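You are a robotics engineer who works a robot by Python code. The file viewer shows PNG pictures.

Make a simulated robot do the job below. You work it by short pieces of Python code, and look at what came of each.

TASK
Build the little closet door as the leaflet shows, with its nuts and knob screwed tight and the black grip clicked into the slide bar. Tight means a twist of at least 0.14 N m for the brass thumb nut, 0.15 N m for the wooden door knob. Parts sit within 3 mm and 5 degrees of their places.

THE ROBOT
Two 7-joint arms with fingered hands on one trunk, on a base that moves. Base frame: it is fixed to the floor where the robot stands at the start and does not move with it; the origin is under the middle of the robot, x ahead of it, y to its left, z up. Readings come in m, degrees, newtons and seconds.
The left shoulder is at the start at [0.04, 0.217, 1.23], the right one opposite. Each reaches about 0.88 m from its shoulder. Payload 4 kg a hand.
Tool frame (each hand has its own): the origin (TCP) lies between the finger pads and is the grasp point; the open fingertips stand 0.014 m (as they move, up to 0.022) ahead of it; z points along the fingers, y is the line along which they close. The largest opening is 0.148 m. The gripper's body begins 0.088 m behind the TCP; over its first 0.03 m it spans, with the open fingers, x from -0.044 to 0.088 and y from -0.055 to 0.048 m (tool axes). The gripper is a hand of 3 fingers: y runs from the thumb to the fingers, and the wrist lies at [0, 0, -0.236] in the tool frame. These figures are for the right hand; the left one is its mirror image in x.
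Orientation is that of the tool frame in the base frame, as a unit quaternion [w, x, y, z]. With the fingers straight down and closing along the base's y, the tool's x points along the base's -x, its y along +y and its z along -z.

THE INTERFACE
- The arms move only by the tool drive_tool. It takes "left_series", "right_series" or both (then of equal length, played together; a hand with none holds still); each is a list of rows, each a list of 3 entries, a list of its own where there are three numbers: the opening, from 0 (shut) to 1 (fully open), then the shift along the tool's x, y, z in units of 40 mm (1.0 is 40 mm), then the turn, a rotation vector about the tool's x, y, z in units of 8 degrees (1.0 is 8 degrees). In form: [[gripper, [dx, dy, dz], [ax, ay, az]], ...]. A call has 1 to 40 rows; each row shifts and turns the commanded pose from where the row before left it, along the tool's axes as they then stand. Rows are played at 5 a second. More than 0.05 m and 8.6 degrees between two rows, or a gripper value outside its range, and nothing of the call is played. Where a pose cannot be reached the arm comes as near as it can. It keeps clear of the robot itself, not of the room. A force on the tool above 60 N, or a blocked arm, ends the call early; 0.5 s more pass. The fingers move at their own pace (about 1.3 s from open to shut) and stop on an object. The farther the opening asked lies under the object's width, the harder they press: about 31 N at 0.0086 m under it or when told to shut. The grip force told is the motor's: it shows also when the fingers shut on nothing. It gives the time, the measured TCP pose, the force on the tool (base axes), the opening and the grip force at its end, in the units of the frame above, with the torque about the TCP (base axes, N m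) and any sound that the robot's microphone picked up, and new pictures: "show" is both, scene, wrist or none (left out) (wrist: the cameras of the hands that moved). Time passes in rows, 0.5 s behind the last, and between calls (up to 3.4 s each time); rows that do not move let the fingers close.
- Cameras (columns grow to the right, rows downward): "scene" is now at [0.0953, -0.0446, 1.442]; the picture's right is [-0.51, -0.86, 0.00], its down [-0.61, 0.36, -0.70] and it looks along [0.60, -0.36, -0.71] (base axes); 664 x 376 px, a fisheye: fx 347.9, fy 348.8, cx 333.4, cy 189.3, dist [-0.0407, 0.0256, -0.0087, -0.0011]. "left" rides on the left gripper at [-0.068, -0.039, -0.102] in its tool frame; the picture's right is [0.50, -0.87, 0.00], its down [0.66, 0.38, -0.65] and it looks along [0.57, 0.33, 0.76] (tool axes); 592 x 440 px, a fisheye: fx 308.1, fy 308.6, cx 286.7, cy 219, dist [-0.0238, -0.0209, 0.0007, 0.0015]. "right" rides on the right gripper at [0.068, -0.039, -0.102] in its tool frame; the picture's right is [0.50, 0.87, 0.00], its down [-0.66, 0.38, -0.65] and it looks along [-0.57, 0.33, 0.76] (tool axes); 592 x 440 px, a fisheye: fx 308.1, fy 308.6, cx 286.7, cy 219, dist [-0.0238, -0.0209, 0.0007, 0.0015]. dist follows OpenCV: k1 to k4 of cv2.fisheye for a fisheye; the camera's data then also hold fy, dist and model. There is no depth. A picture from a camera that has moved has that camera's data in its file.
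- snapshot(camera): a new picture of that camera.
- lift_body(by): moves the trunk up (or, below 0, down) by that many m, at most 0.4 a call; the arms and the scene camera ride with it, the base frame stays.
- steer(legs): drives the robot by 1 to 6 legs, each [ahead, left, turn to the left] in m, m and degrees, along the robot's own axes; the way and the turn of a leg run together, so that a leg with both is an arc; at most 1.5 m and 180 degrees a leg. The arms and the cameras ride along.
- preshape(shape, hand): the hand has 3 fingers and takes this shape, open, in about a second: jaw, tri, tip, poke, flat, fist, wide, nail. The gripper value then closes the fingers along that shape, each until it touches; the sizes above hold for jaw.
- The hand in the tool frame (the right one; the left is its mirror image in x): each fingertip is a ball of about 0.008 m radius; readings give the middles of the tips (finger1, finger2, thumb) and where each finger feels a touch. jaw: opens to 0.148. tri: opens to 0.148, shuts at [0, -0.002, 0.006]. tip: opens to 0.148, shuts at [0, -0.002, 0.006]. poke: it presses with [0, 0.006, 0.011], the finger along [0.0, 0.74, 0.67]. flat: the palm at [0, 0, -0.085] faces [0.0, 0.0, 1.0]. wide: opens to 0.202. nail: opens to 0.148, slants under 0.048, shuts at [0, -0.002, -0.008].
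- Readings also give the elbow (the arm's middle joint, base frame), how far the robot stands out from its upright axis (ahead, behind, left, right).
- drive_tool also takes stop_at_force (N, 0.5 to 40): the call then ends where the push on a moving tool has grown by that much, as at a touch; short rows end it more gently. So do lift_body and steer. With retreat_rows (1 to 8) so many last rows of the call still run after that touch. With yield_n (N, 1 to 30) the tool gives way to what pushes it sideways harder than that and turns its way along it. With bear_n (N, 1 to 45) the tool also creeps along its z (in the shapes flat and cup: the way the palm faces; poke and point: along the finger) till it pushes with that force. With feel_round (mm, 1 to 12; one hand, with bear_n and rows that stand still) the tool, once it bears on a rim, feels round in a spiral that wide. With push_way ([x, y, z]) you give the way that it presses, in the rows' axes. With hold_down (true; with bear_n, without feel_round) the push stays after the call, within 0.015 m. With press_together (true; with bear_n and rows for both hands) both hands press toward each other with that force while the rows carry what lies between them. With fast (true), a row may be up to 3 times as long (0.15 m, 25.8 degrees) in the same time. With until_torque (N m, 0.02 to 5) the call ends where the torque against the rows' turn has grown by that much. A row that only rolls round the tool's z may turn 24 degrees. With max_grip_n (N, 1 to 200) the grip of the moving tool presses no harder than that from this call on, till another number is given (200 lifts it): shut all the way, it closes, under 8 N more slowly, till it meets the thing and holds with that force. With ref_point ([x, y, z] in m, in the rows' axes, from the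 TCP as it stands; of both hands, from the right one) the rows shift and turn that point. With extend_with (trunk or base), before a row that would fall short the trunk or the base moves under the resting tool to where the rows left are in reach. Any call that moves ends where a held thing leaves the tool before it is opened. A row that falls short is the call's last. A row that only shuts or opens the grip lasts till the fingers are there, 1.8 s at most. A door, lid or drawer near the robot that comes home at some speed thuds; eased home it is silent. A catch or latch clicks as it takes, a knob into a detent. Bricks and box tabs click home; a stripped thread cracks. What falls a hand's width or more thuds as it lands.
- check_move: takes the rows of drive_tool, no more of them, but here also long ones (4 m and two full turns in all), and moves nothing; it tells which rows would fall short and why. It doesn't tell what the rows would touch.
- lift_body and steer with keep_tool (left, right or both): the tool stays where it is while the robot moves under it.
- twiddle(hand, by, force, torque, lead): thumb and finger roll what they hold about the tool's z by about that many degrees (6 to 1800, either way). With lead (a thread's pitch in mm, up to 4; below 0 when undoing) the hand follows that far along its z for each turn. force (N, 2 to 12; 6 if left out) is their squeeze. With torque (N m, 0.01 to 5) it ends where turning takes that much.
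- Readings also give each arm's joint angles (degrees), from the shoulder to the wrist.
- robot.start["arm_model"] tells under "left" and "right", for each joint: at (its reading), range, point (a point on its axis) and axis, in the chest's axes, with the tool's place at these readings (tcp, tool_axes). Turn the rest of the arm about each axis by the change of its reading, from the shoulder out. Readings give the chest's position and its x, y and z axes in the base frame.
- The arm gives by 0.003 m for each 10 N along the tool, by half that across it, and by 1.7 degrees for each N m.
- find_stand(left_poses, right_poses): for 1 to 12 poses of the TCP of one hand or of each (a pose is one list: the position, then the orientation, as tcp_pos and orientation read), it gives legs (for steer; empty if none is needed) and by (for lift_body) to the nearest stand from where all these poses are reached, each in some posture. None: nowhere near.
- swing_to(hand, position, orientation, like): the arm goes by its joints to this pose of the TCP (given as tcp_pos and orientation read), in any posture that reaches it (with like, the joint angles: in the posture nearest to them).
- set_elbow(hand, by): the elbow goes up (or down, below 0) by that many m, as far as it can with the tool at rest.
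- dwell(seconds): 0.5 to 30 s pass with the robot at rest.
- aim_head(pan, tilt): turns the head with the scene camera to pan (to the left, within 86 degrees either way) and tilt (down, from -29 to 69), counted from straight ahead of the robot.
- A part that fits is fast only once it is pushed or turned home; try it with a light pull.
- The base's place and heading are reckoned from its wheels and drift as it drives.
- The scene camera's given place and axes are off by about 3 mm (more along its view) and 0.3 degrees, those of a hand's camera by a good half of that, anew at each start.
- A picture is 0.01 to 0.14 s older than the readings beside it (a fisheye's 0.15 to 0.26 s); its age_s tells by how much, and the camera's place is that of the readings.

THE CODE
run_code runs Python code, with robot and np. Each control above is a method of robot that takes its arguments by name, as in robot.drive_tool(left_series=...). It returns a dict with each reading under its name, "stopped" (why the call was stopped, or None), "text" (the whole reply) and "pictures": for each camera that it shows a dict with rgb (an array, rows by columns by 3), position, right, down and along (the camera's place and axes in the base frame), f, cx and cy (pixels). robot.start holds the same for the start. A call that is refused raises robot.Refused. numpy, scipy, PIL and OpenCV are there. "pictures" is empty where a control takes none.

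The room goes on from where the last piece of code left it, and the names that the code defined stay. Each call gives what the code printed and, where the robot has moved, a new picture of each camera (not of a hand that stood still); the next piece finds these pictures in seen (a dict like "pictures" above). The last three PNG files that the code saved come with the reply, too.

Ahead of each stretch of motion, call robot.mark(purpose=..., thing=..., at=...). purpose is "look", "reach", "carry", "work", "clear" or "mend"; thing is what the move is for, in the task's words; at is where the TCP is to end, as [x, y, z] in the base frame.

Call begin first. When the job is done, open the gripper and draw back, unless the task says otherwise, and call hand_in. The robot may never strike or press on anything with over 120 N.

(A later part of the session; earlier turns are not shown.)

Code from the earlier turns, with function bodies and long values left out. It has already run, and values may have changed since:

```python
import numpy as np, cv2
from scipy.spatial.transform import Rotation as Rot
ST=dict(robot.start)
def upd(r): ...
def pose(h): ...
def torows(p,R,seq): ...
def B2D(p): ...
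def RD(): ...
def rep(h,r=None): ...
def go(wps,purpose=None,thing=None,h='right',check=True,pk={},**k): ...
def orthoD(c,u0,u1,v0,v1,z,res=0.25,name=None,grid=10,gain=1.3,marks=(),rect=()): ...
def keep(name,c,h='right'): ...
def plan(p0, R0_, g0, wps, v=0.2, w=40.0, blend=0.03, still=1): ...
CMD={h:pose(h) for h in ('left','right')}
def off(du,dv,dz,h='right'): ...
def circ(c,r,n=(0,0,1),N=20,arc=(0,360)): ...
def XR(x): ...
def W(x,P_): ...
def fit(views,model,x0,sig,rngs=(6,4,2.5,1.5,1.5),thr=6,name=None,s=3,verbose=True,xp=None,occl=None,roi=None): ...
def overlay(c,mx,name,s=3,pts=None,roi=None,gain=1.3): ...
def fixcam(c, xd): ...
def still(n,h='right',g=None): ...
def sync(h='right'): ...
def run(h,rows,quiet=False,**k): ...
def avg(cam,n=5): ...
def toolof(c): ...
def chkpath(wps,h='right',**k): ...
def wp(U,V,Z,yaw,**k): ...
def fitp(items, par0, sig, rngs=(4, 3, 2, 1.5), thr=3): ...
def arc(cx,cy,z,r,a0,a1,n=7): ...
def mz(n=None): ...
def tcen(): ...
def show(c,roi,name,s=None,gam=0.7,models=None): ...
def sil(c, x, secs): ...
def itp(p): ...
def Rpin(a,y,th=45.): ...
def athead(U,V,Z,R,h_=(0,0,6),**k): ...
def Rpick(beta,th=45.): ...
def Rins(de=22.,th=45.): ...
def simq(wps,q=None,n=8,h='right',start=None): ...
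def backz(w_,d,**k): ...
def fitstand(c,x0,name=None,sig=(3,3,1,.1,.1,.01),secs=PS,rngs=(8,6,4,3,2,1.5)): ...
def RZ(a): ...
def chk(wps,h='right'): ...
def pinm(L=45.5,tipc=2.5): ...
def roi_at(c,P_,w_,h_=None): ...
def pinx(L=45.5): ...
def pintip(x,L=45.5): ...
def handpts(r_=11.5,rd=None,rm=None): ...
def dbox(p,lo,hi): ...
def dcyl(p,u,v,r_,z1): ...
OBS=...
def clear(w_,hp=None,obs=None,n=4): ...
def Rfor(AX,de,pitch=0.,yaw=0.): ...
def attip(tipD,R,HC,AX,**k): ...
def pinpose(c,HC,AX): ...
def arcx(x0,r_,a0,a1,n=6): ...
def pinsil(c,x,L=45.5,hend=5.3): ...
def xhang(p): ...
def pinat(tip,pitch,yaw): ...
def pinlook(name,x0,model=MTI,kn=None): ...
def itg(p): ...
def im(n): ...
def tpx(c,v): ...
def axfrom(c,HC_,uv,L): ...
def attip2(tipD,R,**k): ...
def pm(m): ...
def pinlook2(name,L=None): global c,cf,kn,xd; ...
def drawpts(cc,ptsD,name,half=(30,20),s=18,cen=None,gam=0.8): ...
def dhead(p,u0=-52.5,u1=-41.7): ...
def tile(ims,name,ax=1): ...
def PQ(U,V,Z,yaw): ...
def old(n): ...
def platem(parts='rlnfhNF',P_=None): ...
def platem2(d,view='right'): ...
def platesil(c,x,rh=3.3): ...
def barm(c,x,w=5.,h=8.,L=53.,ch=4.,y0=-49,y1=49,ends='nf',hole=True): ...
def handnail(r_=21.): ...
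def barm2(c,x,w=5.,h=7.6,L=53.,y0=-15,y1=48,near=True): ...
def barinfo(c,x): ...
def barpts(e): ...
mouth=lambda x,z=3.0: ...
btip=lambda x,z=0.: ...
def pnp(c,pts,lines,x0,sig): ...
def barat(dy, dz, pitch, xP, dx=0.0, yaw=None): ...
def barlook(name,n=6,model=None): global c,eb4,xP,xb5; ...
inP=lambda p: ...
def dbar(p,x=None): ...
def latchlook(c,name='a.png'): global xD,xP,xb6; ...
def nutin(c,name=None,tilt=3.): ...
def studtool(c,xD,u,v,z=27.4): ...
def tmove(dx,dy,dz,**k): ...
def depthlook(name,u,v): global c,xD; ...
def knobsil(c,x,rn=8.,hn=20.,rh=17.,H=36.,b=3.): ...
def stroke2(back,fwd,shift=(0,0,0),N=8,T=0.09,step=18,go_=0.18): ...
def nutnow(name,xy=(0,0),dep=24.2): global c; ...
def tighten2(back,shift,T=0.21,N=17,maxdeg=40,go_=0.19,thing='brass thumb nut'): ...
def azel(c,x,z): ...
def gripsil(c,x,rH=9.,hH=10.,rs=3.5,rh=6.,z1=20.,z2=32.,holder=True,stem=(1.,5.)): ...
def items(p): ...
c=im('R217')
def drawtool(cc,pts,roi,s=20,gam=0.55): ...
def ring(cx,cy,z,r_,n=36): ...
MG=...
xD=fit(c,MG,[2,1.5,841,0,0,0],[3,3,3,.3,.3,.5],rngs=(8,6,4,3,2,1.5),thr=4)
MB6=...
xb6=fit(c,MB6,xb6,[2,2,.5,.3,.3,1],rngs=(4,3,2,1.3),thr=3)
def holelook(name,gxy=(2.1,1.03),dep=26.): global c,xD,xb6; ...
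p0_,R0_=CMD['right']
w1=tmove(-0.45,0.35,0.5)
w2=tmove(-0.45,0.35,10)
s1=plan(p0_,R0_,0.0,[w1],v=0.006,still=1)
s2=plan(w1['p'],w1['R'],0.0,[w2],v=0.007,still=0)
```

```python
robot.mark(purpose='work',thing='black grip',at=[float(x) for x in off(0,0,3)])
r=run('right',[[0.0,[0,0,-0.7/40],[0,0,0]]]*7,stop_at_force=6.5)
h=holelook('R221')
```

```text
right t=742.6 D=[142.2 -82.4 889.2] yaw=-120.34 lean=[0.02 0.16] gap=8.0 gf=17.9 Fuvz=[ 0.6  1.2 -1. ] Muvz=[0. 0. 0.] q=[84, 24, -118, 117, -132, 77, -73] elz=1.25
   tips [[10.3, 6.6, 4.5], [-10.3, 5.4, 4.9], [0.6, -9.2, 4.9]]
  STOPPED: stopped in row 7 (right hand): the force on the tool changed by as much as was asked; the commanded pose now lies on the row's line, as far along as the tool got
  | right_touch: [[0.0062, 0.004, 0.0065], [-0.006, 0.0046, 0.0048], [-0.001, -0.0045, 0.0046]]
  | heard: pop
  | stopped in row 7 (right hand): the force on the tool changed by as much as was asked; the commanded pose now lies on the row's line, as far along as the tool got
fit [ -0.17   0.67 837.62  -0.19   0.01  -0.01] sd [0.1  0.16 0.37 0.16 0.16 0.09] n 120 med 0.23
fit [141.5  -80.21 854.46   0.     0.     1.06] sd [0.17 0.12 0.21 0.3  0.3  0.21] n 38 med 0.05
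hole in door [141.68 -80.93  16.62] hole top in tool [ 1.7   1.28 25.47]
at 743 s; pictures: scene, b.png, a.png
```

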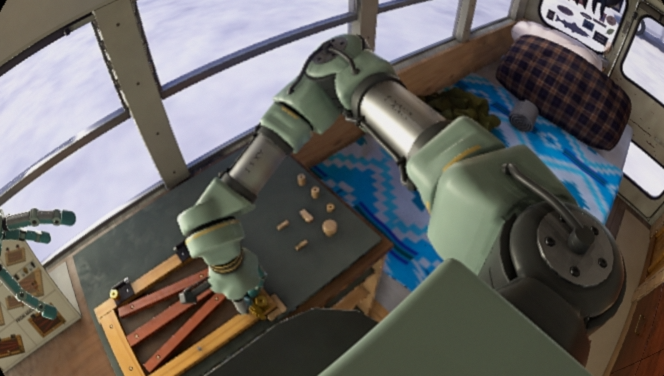

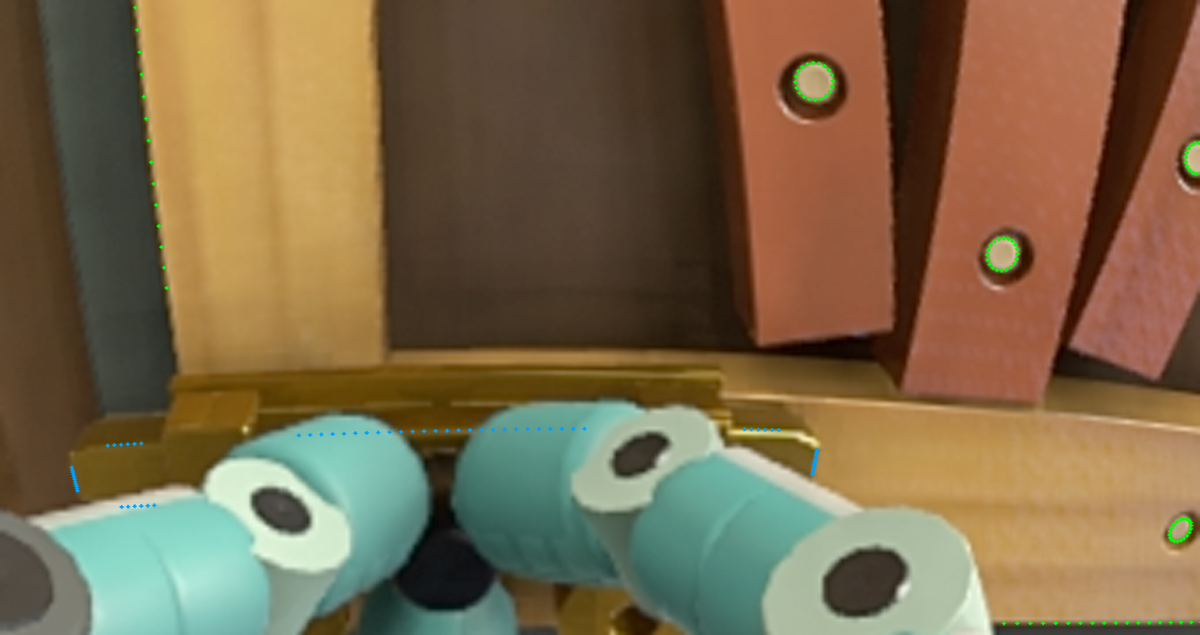

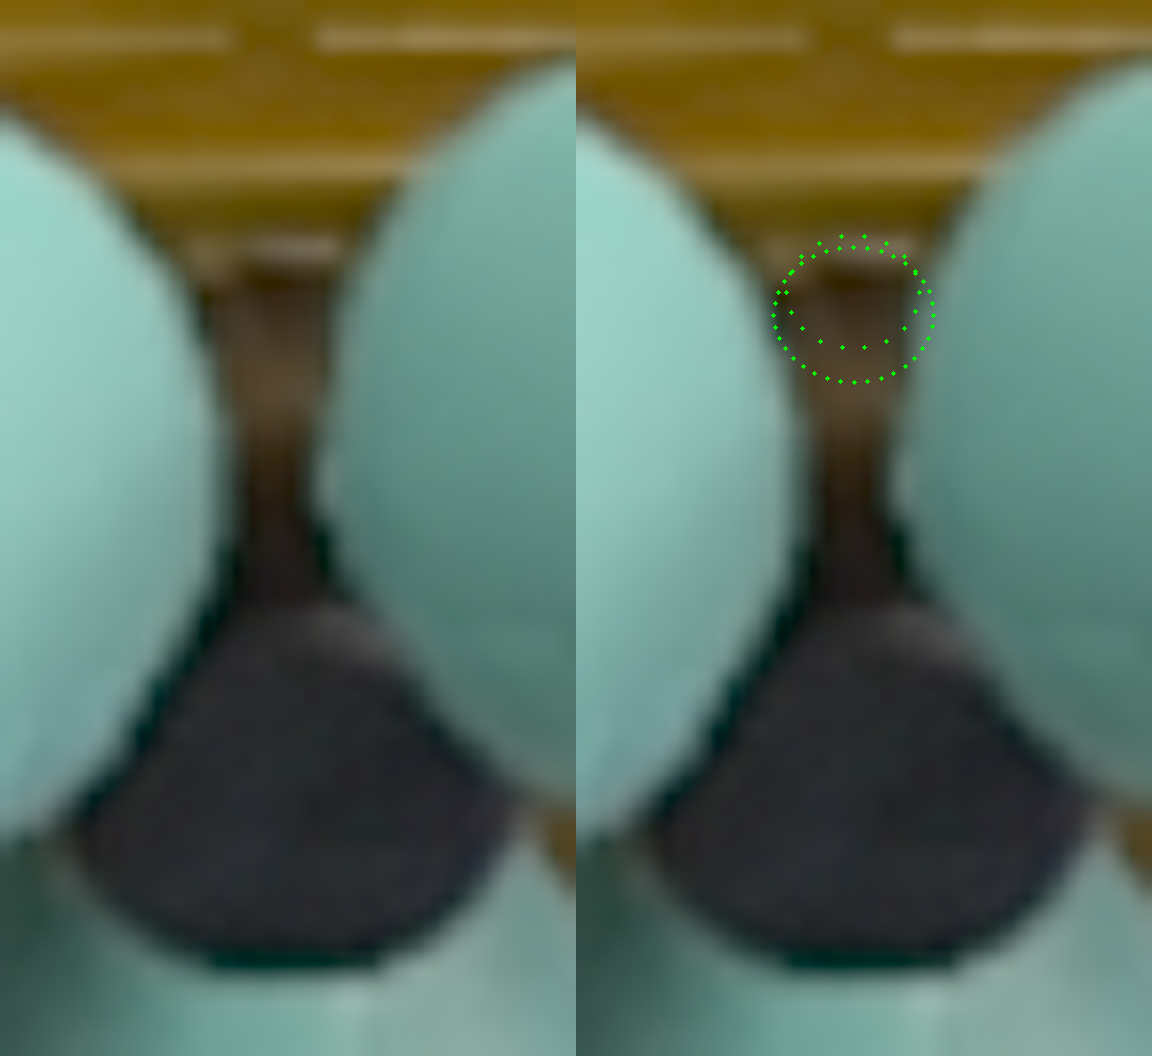

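```python
robot.mark(purpose='mend',thing='black grip',at=[float(x) for x in off(0,0,4.5)])
r=run('right',[[0.0,[0,0,-1.5/40],[0,0,0]]]*3+still(1))
h=holelook('R222')
```

```text
right t=744.1 D=[142.7 -83.2 892.8] yaw=-120.34 lean=[0.02 0.16] gap=8.0 gf=17.9 Fuvz=[-0.2 -0.1 -0.5] Muvz=[-0.   -0.02 -0.02] q=[85, 25, -118, 117, -132, 78, -73] elz=1.25
   tips [[10.3, 6.6, 4.5], [-10.3, 5.4, 4.9], [0.6, -9.2, 4.9]]
  | right_touch: [[0.0062, 0.0047, 0.0059], [-0.0059, 0.0044, 0.0056], [0.0005, -0.0053, 0.0055]]
fit [  0.9    2.18 840.08  -0.26   0.01  -0.04] sd [0.1  0.16 0.36 0.16 0.16 0.09] n 119 med 0.21
fit [142.51 -78.83 857.    -0.01  -0.01   1.04] sd [0.17 0.11 0.18 0.29 0.3  0.23] n 45 med 0.11
hole in door [141.65 -81.    16.59] hole top in tool [ 2.73  1.12 28.18]
at 744 s; pictures: scene, right, b.png, a.png
```

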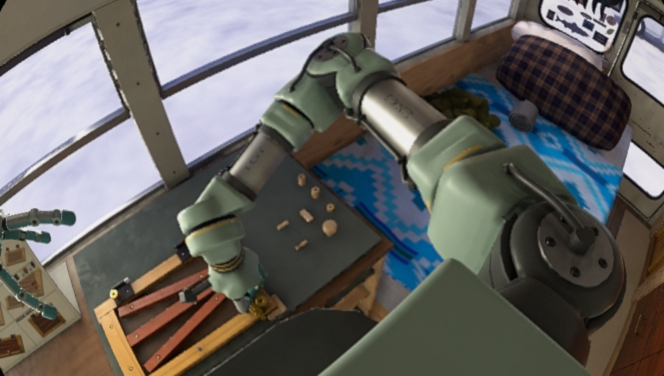

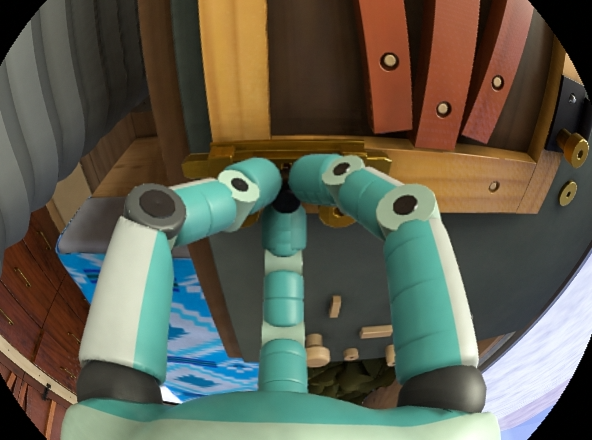

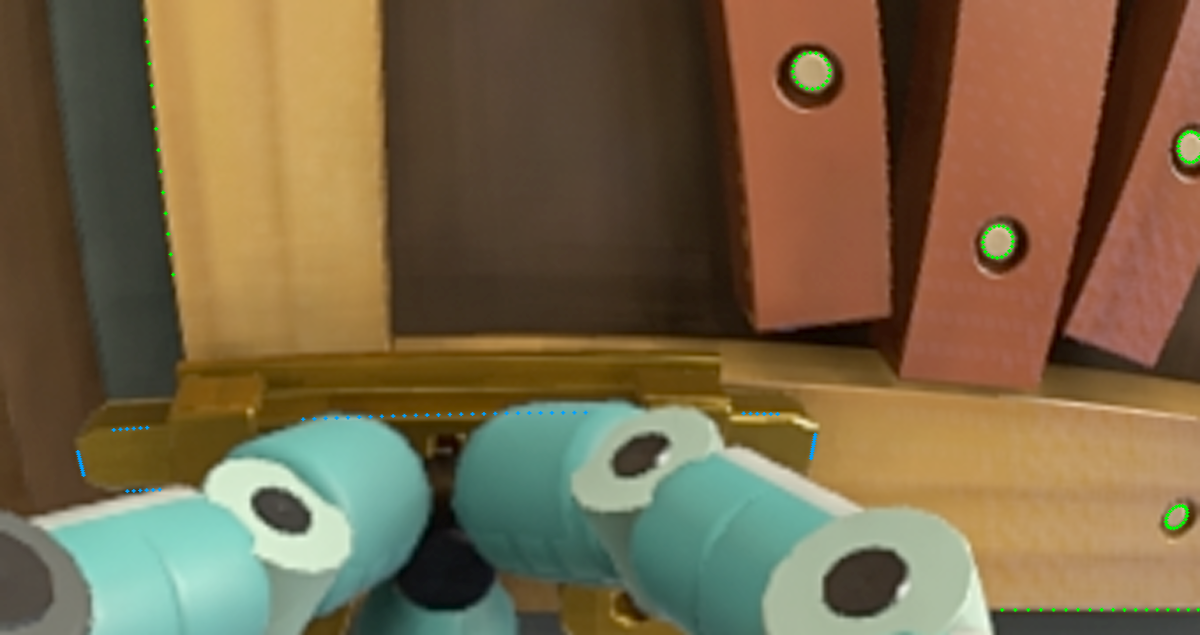

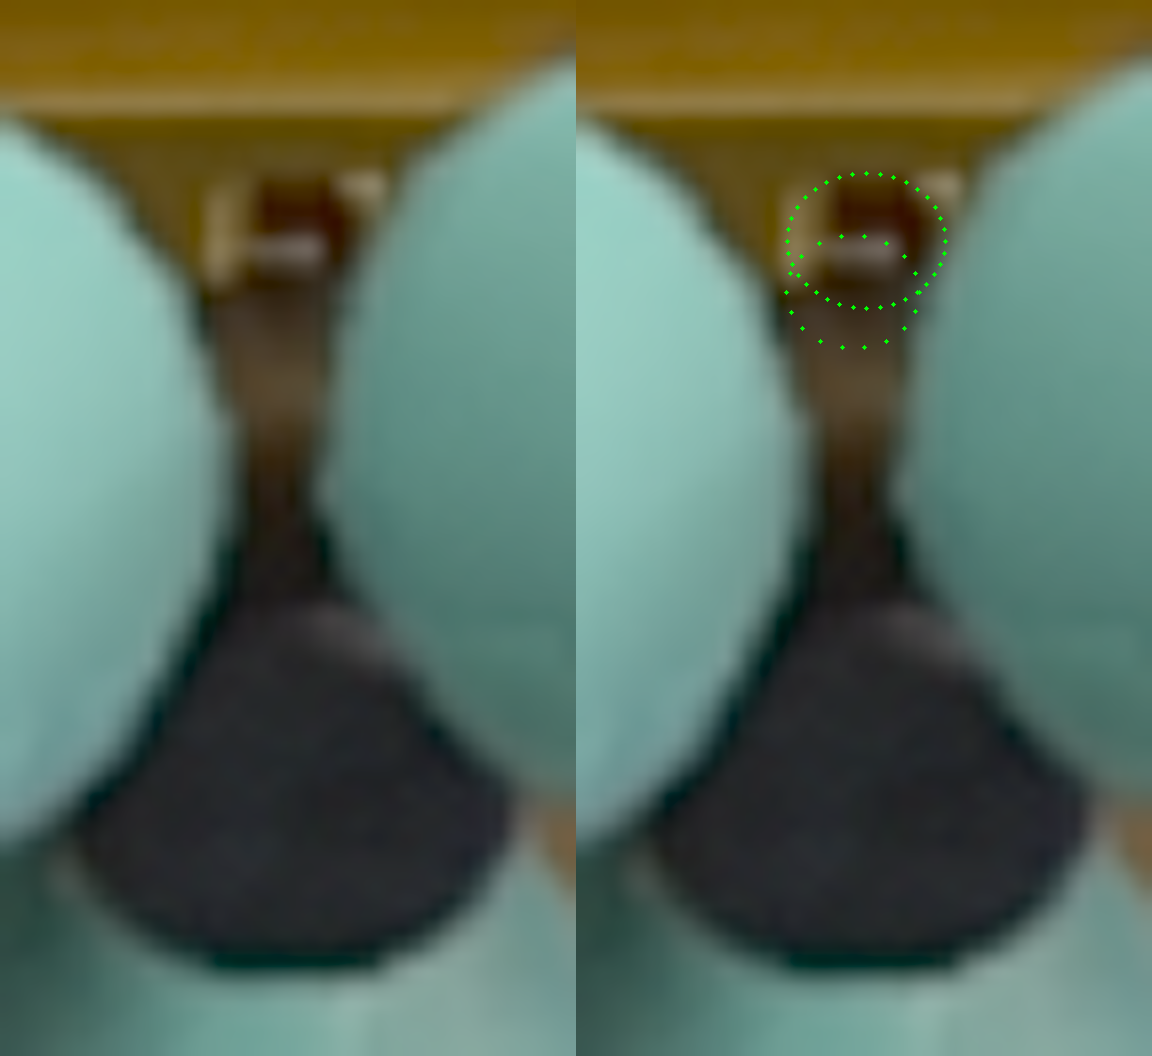

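```python
p0_,R0_=CMD['right']; w1=tmove(0.35,0.45,0.3); w2=tmove(0.35,0.45,11)
s1=plan(p0_,R0_,0.0,[w1],v=0.006,still=1); s2=plan(w1['p'],w1['R'],0.0,[w2],v=0.006,still=0)
robot.mark(purpose='mend',thing='black grip',at=[float(x) for x in w2['p']])
r=run('right',torows(p0_,R0_,s1+s2),stop_at_force=8)
r=upd(robot.dwell(seconds=0.5)); rep('right',r)
h=holelook('R223')
```

```text
right t=747.1 D=[141.7 -81.1 886.6] yaw=-120.34 lean=[0.02 0.16] gap=8.9 gf=17.9 Fuvz=[ 0.7 -0.4  2.3] Muvz=[ 0.03 -0.   -0.01] q=[84, 24, -118, 116, -132, 77, -73] elz=1.25
   tips [[10.3, 6.6, 4.5], [-10.3, 5.4, 4.9], [0.6, -9.2, 4.9]]
  STOPPED: stopped in row 12 (right hand): the force on the tool changed by as much as was asked; the commanded pose now lies on the row's line, as far along as the tool got
  | right_touch: [[0.0052, 0.0041, 0.0057], [-0.0057, 0.0048, 0.0044], [-0.0003, -0.0045, 0.0051]]
  | heard: snap
  | stopped in row 12 (right hand): the force on the tool changed by as much as was asked; the commanded pose now lies on the row's line, as far along as the tool got
right t=747.6 D=[141.7 -81.1 886.7] yaw=-120.34 lean=[0.02 0.16] gap=8.9 gf=17.8 Fuvz=[-0.2 -0.6  1.6] Muvz=[-0.02 -0.05  0.01] q=[84, 24, -118, 116, -132, 77, -73] elz=1.25
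   tips [[10.3, 6.6, 4.5], [-10.3, 5.4, 4.9], [0.6, -9.2, 4.9]]
  | right_mean force: [-0.82, 0.18, 1.94]
  | right_touch: [[0.0048, 0.0038, 0.0049], [-0.0069, 0.004, 0.0046], [0.0001, -0.0063, 0.005]]
fit [  1.07   1.01 839.85  -0.26  -0.02   0.06] sd [0.09 0.16 0.35 0.16 0.15 0.08] n 120 med 0.24
fit [142.51 -79.48 856.71   0.03   0.     0.75] sd [0.21 0.14 0.24 0.3  0.3  0.26] n 36 med 0.06
hole in door [141.36 -80.72  16.44] hole top in tool [ 1.52  1.12 22.36]
at 748 s; pictures: scene, right, b.png, a.png
```

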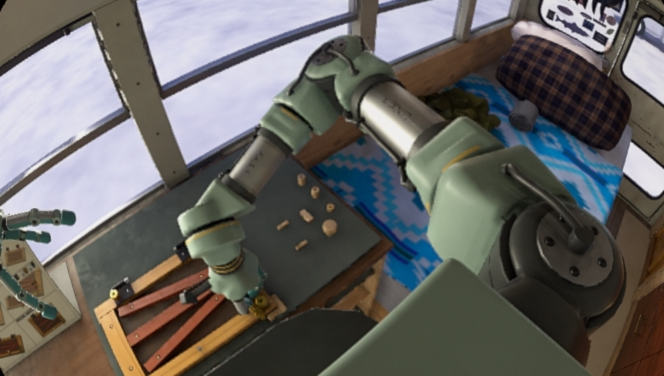

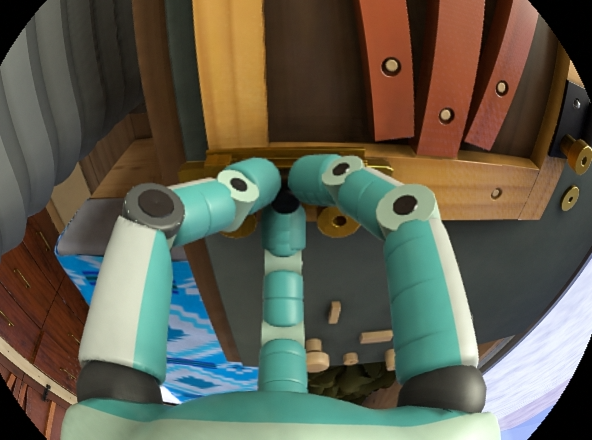

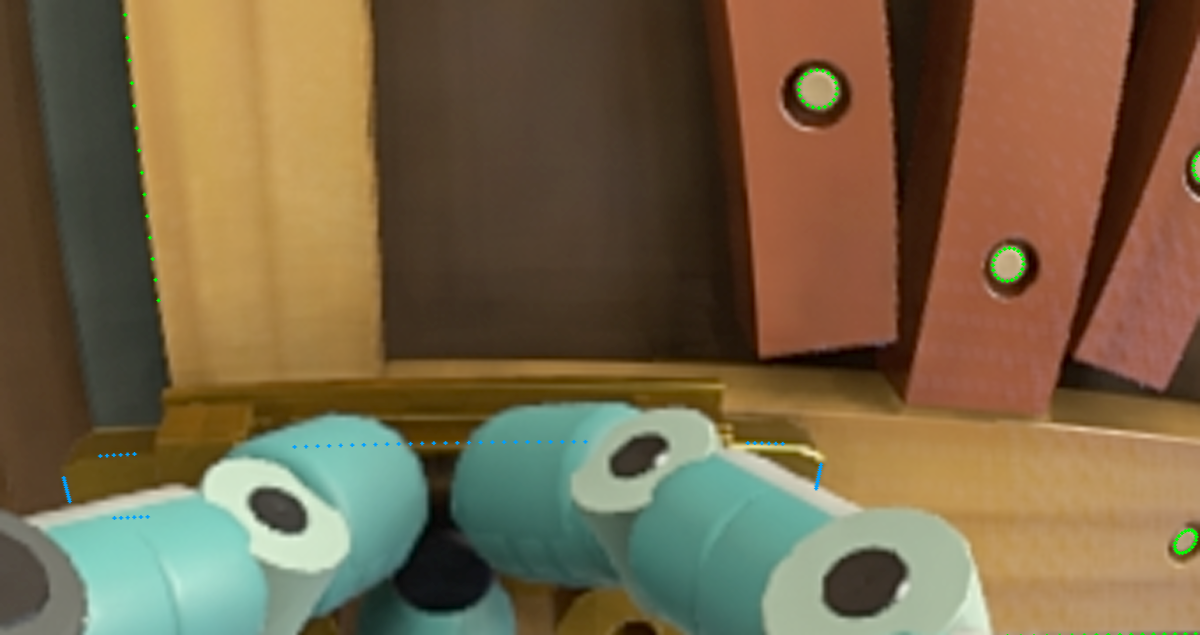

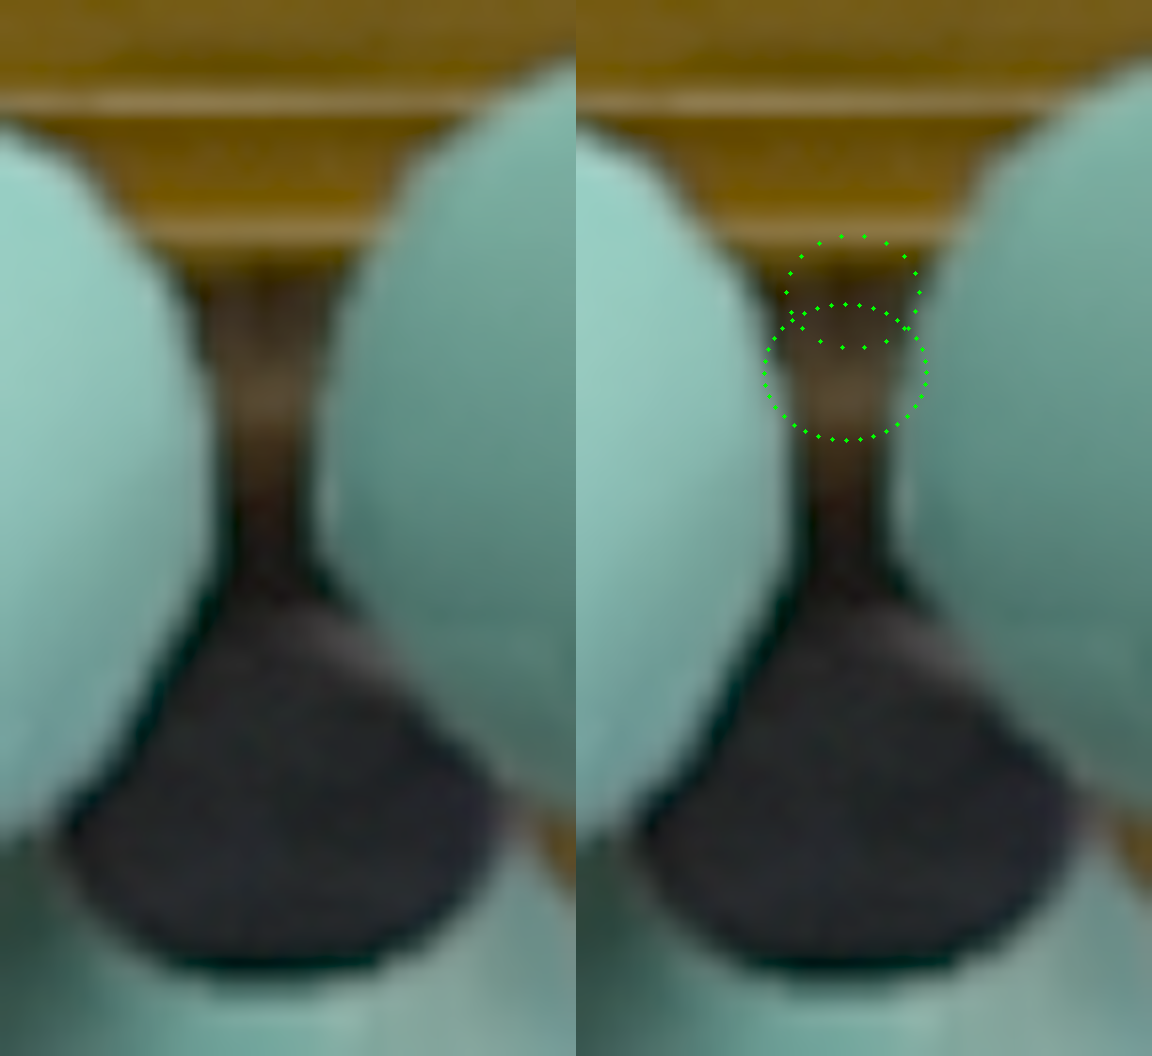

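```python
robot.mark(purpose='work',thing='black grip',at=[float(x) for x in off(0,0,1.8)])
r=run('right',[[0.0,[0,0,-0.3/40],[0,0,0]]]*6+still(3),stop_at_force=3.8)
r=upd(robot.dwell(seconds=0.5)); rep('right',r)
h=holelook('R224')
```

```text
right t=750.1 D=[140.5 -81.4 888.2] yaw=-120.34 lean=[0.02 0.16] gap=8.9 gf=17.9 Fuvz=[ 1.  -0.8 -1.6] Muvz=[ 0.   -0.05  0.02] q=[84, 24, -118, 117, -132, 77, -73] elz=1.25
   tips [[10.3, 6.6, 4.5], [-10.3, 5.4, 4.9], [0.6, -9.2, 4.9]]
  | right_mean force: [0.05, 0.09, -1.0]
  | right_touch: [[0.0048, 0.005, 0.0047], [-0.006, 0.0047, 0.005], [-0.0011, -0.0053, 0.0047]]
right t=750.6 D=[140.5 -81.4 888.2] yaw=-120.34 lean=[0.02 0.16] gap=8.9 gf=18.0 Fuvz=[ 0.5  0.4 -1.5] Muvz=[ 0.03 -0.02  0.01] q=[84, 24, -118, 117, -132, 77, -73] elz=1.25
   tips [[10.3, 6.6, 4.5], [-10.3, 5.4, 4.9], [0.6, -9.2, 4.9]]
  | right_mean force: [-0.27, -0.08, -1.11]
  | right_touch: [[0.0057, 0.0036, 0.0052], [-0.0061, 0.0035, 0.0057], [-0.0002, -0.0049, 0.0052]]
fit [  0.6    1.47 839.75  -0.19   0.03   0.11] sd [0.09 0.16 0.35 0.15 0.15 0.08] n 120 med 0.18
fit [142.26 -78.58 856.88   0.03   0.     0.74] sd [0.19 0.15 0.25 0.3  0.3  0.22] n 35 med 0.09
hole in door [141.5  -80.39  16.95] hole top in tool [ 1.39  1.35 22.9 ]
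at 751 s; pictures: scene, b.png, a.png
```

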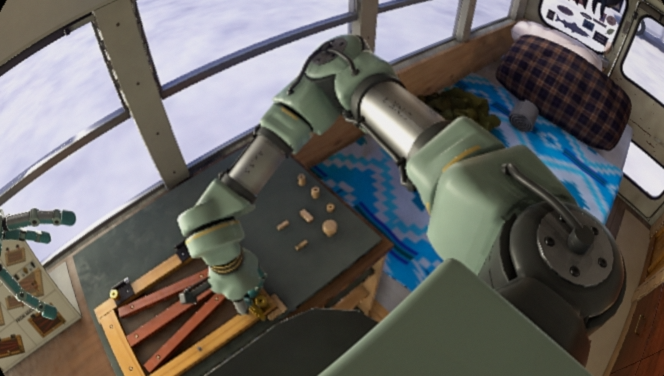

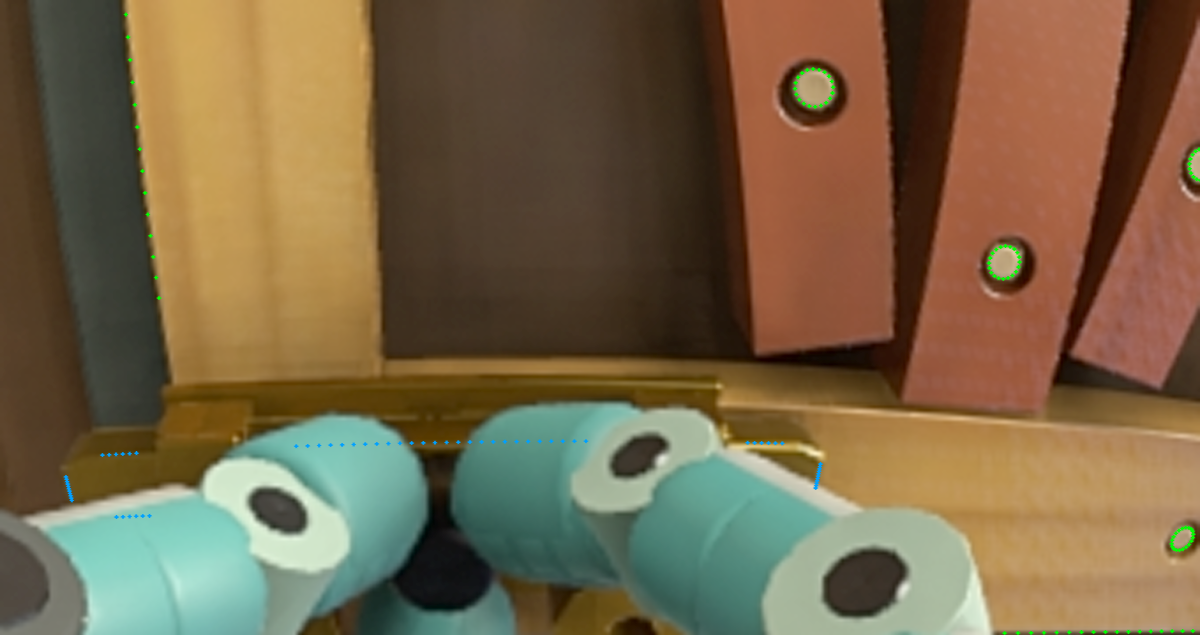

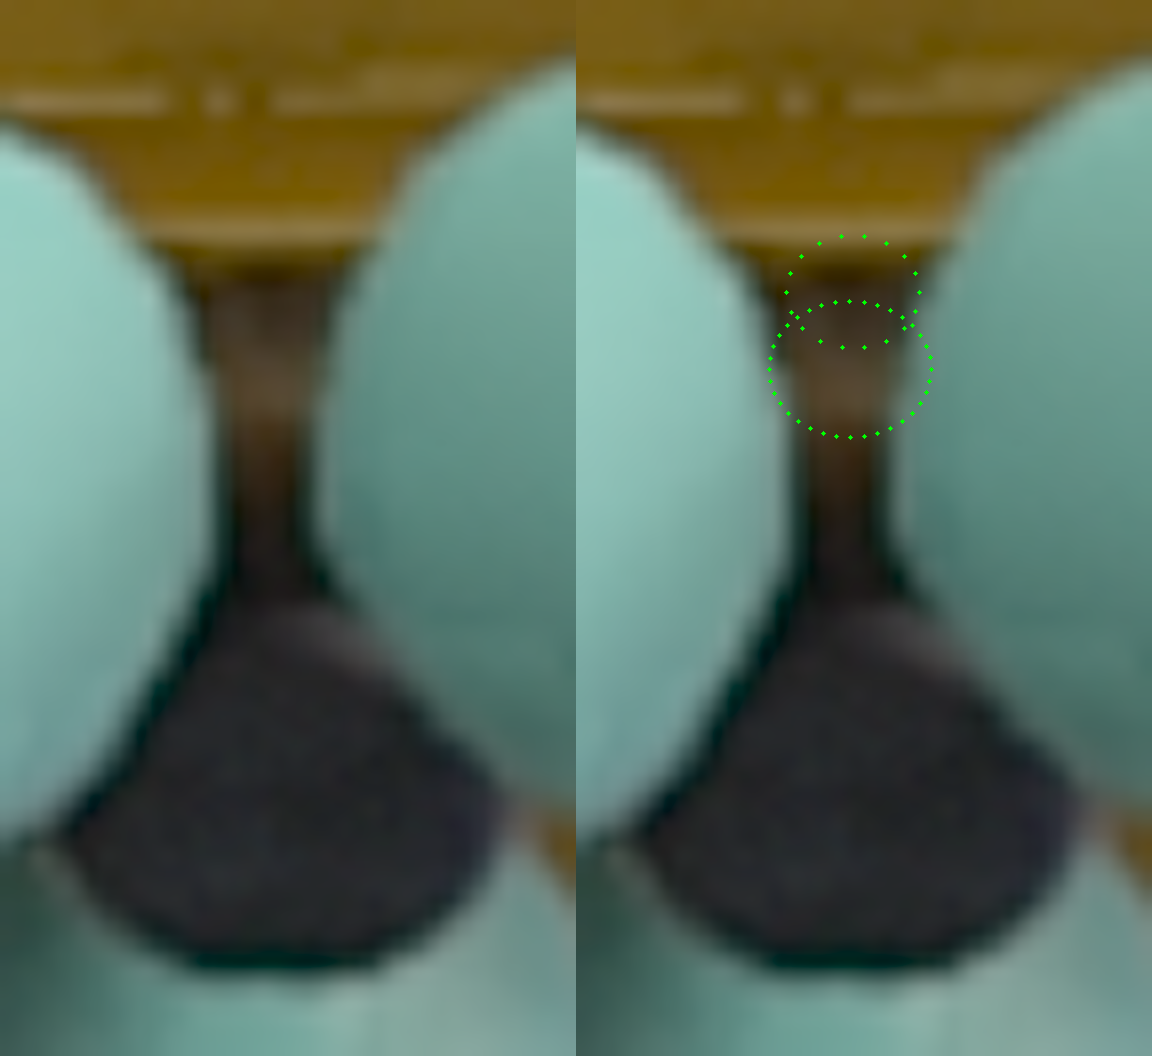

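```python
robot.mark(purpose='clear',thing='black grip',at=[float(x) for x in off(0,0,45)])
r=run('right',[[0.0,[0,0,0.6/40],[0,0,0]]]*2+[[0.17,[0,0,0],[0,0,0]]]); sync()
r=go([dict(p=off(0,0,45),R=CMD['right'][1])],pk=dict(v=0.08,still=2))
c=keep('R225',avg('right',5)); show(c,(195,95,385,205),'a.png',gam=0.7)
rep('left'); print((RD().T@pose('left')[1]).round(2))
print(B2D(ST['left_elbow']).round(0),B2D(ST['right_elbow']).round(0),[k for k in ST.keys()])
```

```text
right t=752.5 D=[140.9 -80.5 887.7] yaw=-120.34 lean=[0.02 0.16] gap=25.9 gf=0.1 Fuvz=[-0.3  0.4 -0.2] Muvz=[-0.02  0.04 -0.01] q=[84, 24, -118, 116, -132, 77, -73] elz=1.25
   tips [[17.2, 10.8, 6.5], [-17.0, 10.2, 5.3], [0.3, -19.6, 5.6]]
right t=753.9 D=[142.5 -80.7 931.6] yaw=-120.34 lean=[0.02 0.16] gap=26.0 gf=0.0 Fuvz=[ 0.6 -0.5 -0.1] Muvz=[-0.01 -0.02  0.01] q=[89, 25, -116, 121, -128, 80, -74] elz=1.28
   tips [[17.2, 10.8, 6.5], [-17.0, 10.2, 5.3], [-0.4, -21.1, 6.3]]
  | right_mean force: [-0.01, 0.17, 0.13]
a.png origin 195 95 scale 6.315789473684211
left t=753.9 D=[ -97.5   24.8 1148.5] yaw=116.89 lean=[32.83 -5.36] gap=147.9 gf=0.0 Fuvz=[ 0.2  0.1 -0.3] Muvz=[ 0.02  0.01 -0.01] q=[103, 49, -101, 98, -75, 78, 40] elz=1.35
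   tips [[-71.5, 40.6, 5.9], [70.2, 41.4, 5.6], [0.0, -82.5, 6.3]]
[[ 0.78  0.27  0.57]
 [ 0.38 -0.92 -0.09]
 [ 0.5   0.29 -0.81]]
[-423. -166. 1352.] [ 398.  -76. 1284.] ['stopped', 'text', 'time', 'left_tcp_pos', 'left_orientation', 'left_ft_force', 'left_torque', 'left_finger_gap', 'left_grasp_force', 'left_shape', 'left_fingertips', 'left_joint angles', 'left_elbow', 'right_tcp_pos', 'right_orientation', 'right_ft_force', 'right_torque', 'right_finger_gap', 'right_grasp_force', 'right_shape', 'right_fingertips', 'right_joint angles', 'right_elbow', 'trunk travel left (down, up)', 'robot x, y, heading', 'stands out', 'chest position', 'chest axes', 'head pan, tilt', 'pictures', 'arm_model', "left joints allow a turn about the tool's z of", "right joints allow a turn about the tool's z of", 'left_mean force', 'right_mean force', 'right_touch', 'stopped in row 11 (right hand)', 'stopped in row 5 (right hand)', 'stopped in row 12 (right hand)', 'stopped in row 4 (right hand)', 'stopped in row 10 (right hand)', 'stopped in row 15 (right hand)', 'stopped in row 8 (right hand)', 'stopped in row 6 (right hand)', 'stopped in row 9 (right hand)', 'stopped in row 3 (right hand)', 'stopped in row 14 (right hand)', 'fingers rolled', 'strokes', 'stopped in row 23 (right hand)', 'stopped in row 7 (right hand)', 'stopped in row 17 (right hand)', 'heard']
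at 754 s; pictures: scene, right, a.png
```

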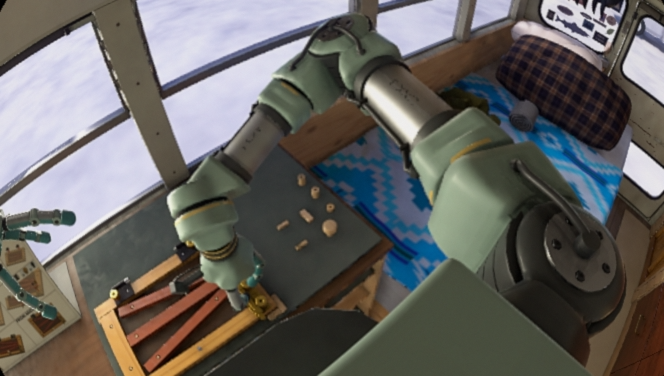

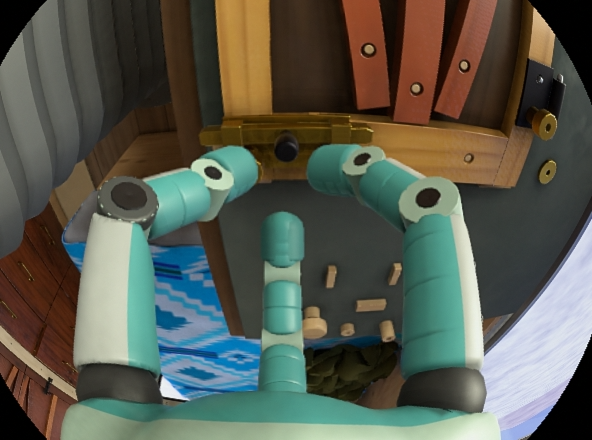

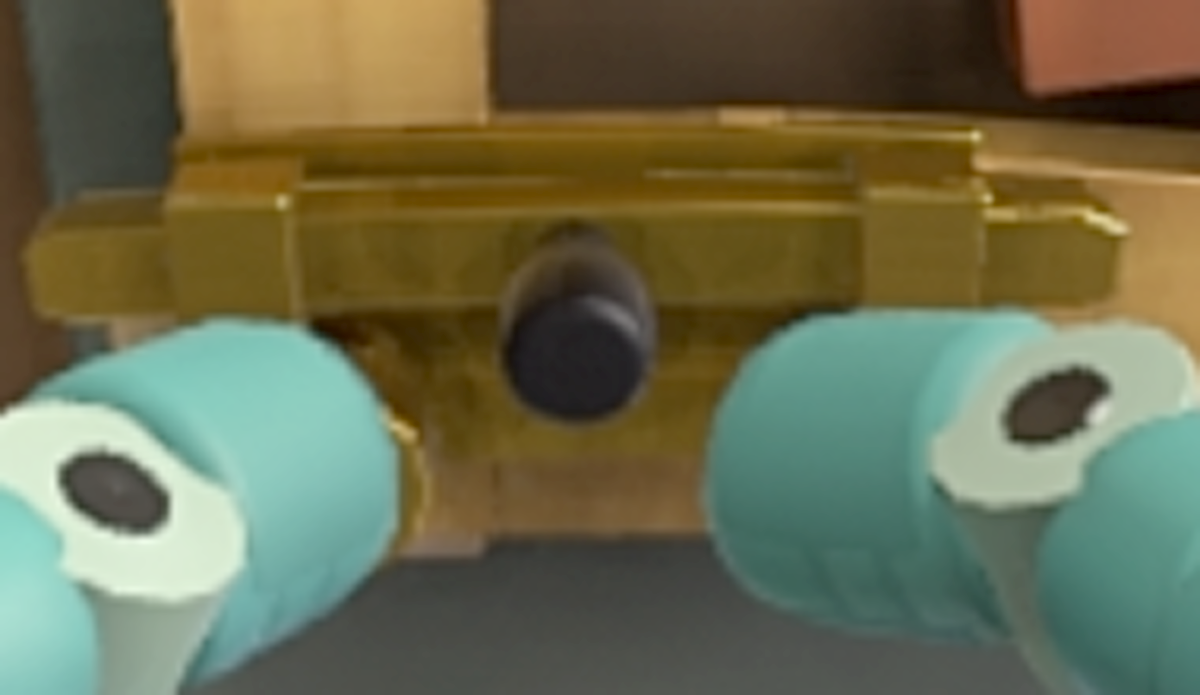

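```python
c=im('R225')
xD=fit(c,MG[1:],[1,1,840,0,0,0],[3,3,3,.3,.3,.5],rngs=(6,4,3,2,1.5),thr=4)
m=[MB6[i] for i in(0,1,3,5,6,7)]
xb6=fit(c,m,np.r_[xD[:3]+XR(xD)@[141.2,-80.5,16.5],0,0,xD[5]+1.],[2,2,.4,.3,.3,1],rngs=(4,3,2,1.3),thr=3)
print('hole in door',(XR(xD).T@(xb6[:3]-xD[:3])).round(2))
ims=[]
for nm,cc in (('R225',fixcam(c,xD)),('L209',im('L209')),('S',keep('S225',avg('scene',5)))):
    ims.append(orthoD(cc,140,200,140,205,834,res=0.13))
tile(ims,'a.png')
a=orthoD(im('S225'),-300,480,-160,260,833,res=0.65,grid=50,name='b.png')
```

```text
fit [  0.45   0.82 840.89  -0.18   0.14   0.07] sd [0.11 0.17 0.45 0.19 0.2  0.09] n 112 med 0.16
fit [141.71 -79.73 857.3    0.01   0.01   1.08] sd [0.14 0.1  0.23 0.3  0.3  0.21] n 66 med 0.1
hole in door [141.12 -80.78  16.5 ]
at 754 s; pictures: a.png, b.png
```

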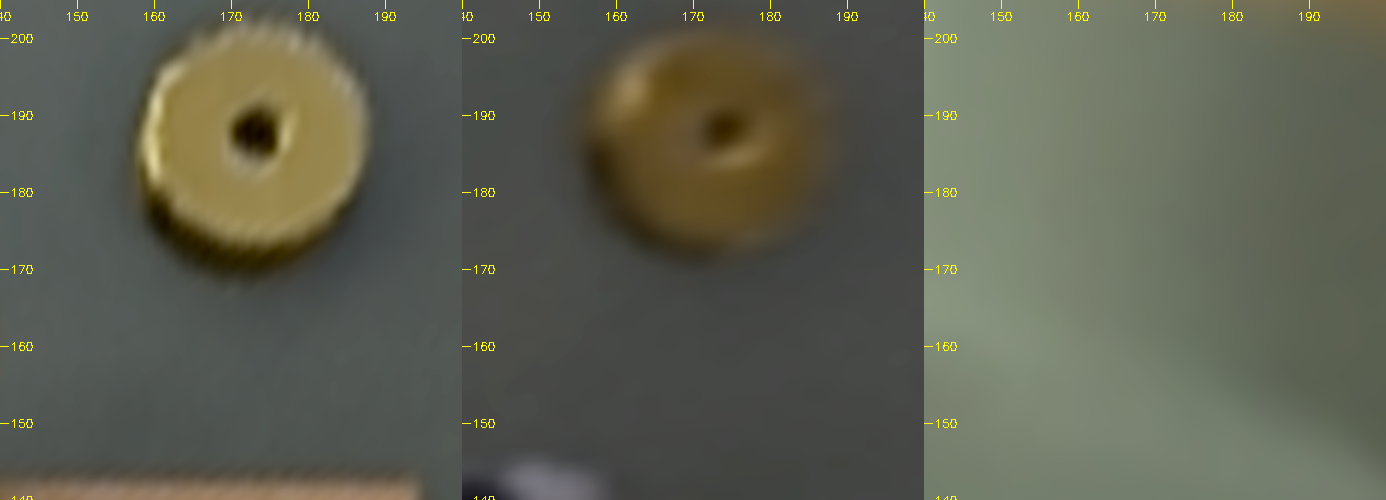

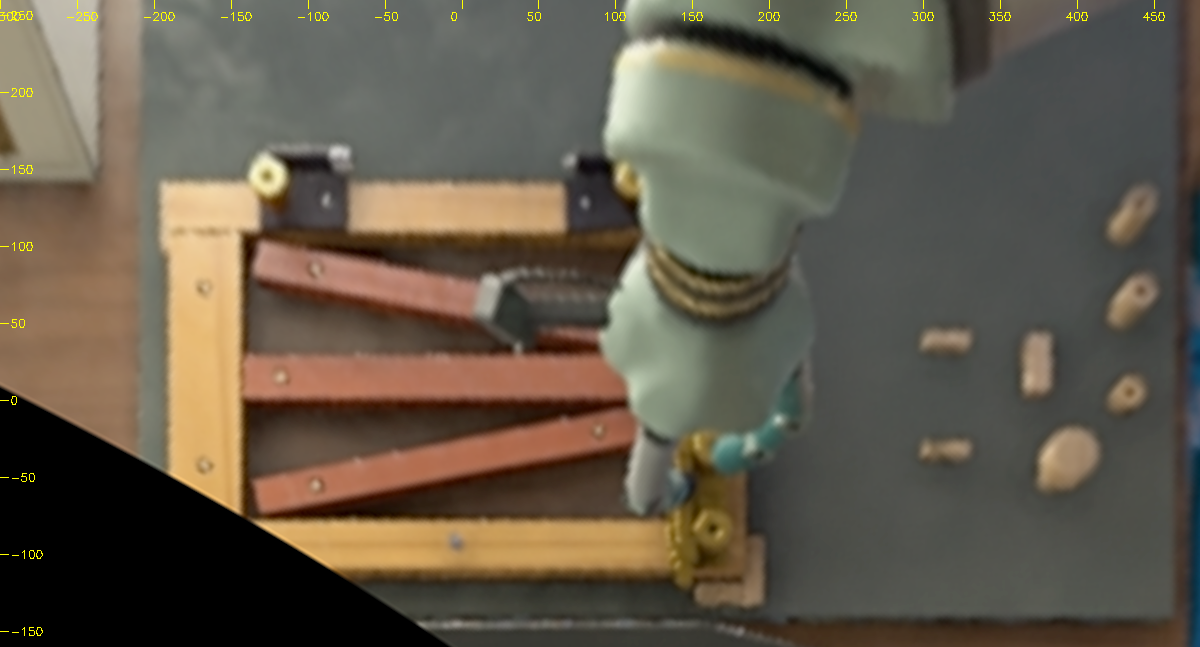

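```python
def washm(c,x,r_=13.5,t=3.,rh=3.4,hole=True):
    az,el=azel(c,x,t)
    return arc(0,0,0,r_,az-70,az+70,7)+arc(0,0,t-.2,r_-.1,az+100,az+260,8)+arc(0,0,t-.2,r_-.15,az-50,az+50,5)+([circ((0,0,t-.1),rh,N=16)] if hole else [])
cs=[]
for nm in ('R225','R217','R218'):
    cc=im(nm); x=fit(cc,MG[1:]+[circ((110,105,39.6),3.2,N=20)][:0],[1,1,840,0,0,0],[3,3,3,.3,.3,.5],rngs=(6,4,3,2,1.5),thr=4,verbose=False); cs.append(fixcam(cc,x))
def items(p):
    x=np.array([p[0],p[1],831.5,0,0,0]); return [(c_,washm(c_,x,*p[2:5]),x) for c_ in cs]
WP,sd=fitp(items,[172.3,186.2,13.53,3.03,3.43],[3,3,1,1,.5]); print(WP.round(2),sd.round(2))
it=items(WP); overlay(it[0][0],[it[0][1:]],'a.png',s=12)
print(ST['trunk travel left (down, up)'])
for yaw in (150,180,210,240):
    print(yaw,end=' '); chkpath([wp(172,186,900,yaw),wp(172,186,831,yaw)])
def P7(w): 
    q=Rot.from_matrix(w['R']).as_quat(); return [float(x) for x in w['p']]+[float(q[3]),float(q[0]),float(q[1]),float(q[2])]
print(robot.find_stand(right_poses=[P7(wp(172,186,831,210)),P7(wp(0,-105,860,210)),P7(wp(381,-47,860,210))]))
print({k:(round(v(np.array([172,186,840.])),1)) for k,v in OBS.items()} if 'OBS' in globals() else None)
```

```text
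[174.7  191.58  14.86   0.37   3.03] [0.09 0.16 0.08 0.12 0.15]
[-0.469, 0.036]
150 right hand would fall short: row 2 (row 2: the arm is stretched; short by 0.022 m and 0.0 degrees; the last pose is in reach with the trunk moved by -0.05 m; with extend_with the robot looks for a place from which the rows are in reach)
180 right hand would fall short: row 2 (row 2: the arm is stretched; short by 0.021 m and 0.0 degrees; the last pose is in reach with the trunk moved by -0.05 m; with extend_with the robot looks for a place from which the rows are in reach)
210 right hand would fall short: row 2 (row 2: the arm is stretched; short by 0.023 m and 0.0 degrees; the last pose is in reach with the trunk moved by -0.05 m; with extend_with the robot looks for a place from which the rows are in reach)
240 right hand would fall short: row 2 (row 2: the arm is stretched; short by 0.023 m and 0.0 degrees; the last pose is in reach with the trunk moved by -0.05 m; with extend_with the robot looks for a place from which the rows are in reach)
{'stopped': None, 'text': 'legs: [[0.0, 0.0, 30.0]]\nby: -0.1', 'legs': [[0.0, 0.0, 30.0]], 'by': -0.1, 'pictures': {}}
{'mat': np.float64(8.0), 'door': np.float64(66.0), 'jig': np.float64(53.1), 'leaf-1': np.float64(247.2), 'kn-1': np.float64(252.9), 'nut-1': np.float64(282.4), 'leaf1': np.float64(79.8), 'kn1': np.float64(78.8), 'nut1': np.float64(91.0)}
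at 754 s; pictures: scene, a.png
```

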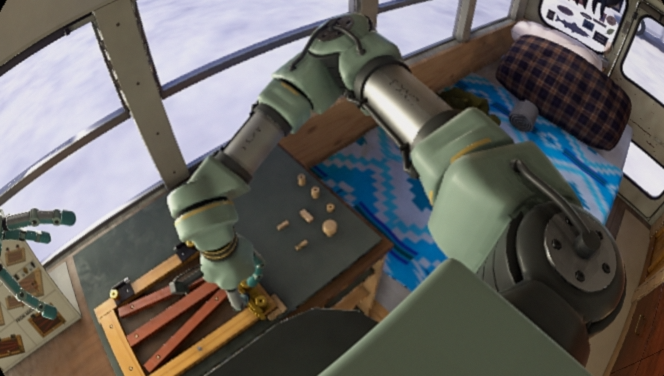

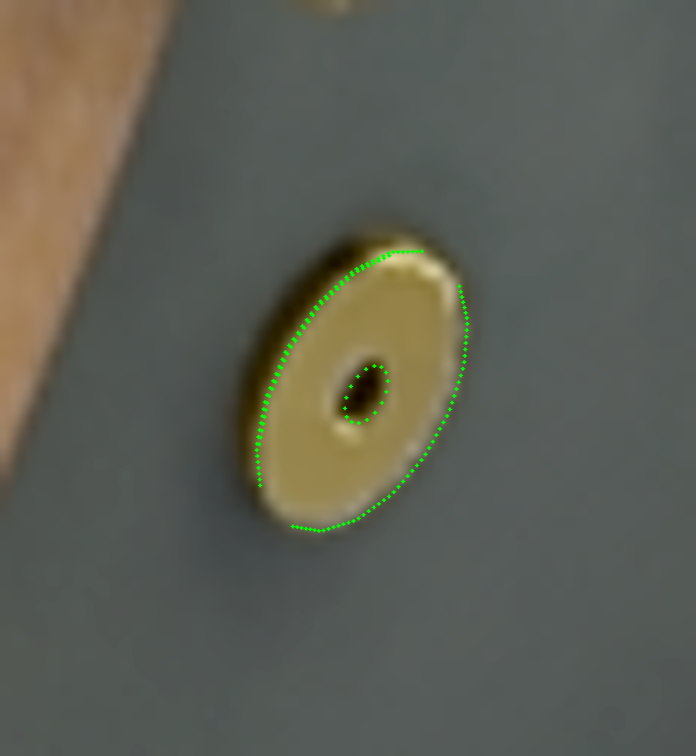

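```python
for nm,ws in (('washer',[wp(172,186,831,200)]),('stud',[wp(0,-105,856,200)]),('studhi',[wp(0,-105,930,200)]),('knob',[wp(381,-47,866,200)]),('w+s',[wp(172,186,831,200),wp(0,-105,856,200)]),('w+s+hi',[wp(172,186,831,200),wp(0,-105,856,200),wp(0,-105,920,200)]),('w+k',[wp(172,186,831,200),wp(381,-47,866,200)])):
    print(nm,robot.find_stand(right_poses=[P7(w) for w in ws])['text'].replace('\n',' '))
print([ (j['range']) for j in robot.start['arm_model']['right']['joints']] if 'joints' in robot.start['arm_model']['right'] else robot.start['arm_model']['right'])
```

```text
washer legs: [[0.0, 0.0, 30.0]] by: -0.1
stud legs: [] by: 0.0
studhi legs: [] by: 0.0
knob legs: [] by: 0.0
w+s legs: [[0.0, 0.0, 30.0]] by: -0.1
w+s+hi legs: [[0.0, 0.0, 30.0]] by: -0.1
w+k legs: [[0.0, 0.0, 30.0]] by: -0.1
{'at': [-9.8, 113.57, 18.76, 117.7, -98.49, 103.83, 90.23], 'range': [[-66.0, 170.0], [-23.0, 147.0], [-147.0, 147.0], [2.0, 144.0], [-164.0, 164.0], [-164.0, 164.0], [-172.0, 172.0]], 'point': [[0.0354, -0.1436, 0.0013], [0.0354, -0.2138, 0.0014], [0.0427, -0.3141, 0.0449], [0.0893, -0.5443, 0.1502], [0.1794, -0.5189, 0.1566], [0.3379, -0.417, 0.144], [0.3383, -0.4172, 0.089]], 'axis': [[0.0, -1.0, 0.0023], [-0.986, 0.0004, 0.1666], [0.0666, -0.9157, 0.3963], [-0.1725, 0.3806, 0.9085], [0.8392, 0.5397, -0.0668], [0.0001, 0.8644, -0.5028], [0.0068, -0.003, -1.0]], 'slides': [False, False, False, False, False, False, False], 'tcp': [0.3395, -0.4177, -0.0917], 'tool_axes': [[-1.0, 0.0002, -0.0068], [0.0002, 1.0, -0.003], [0.0068, -0.003, -1.0]]}
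at 754 s; pictures: scene
```

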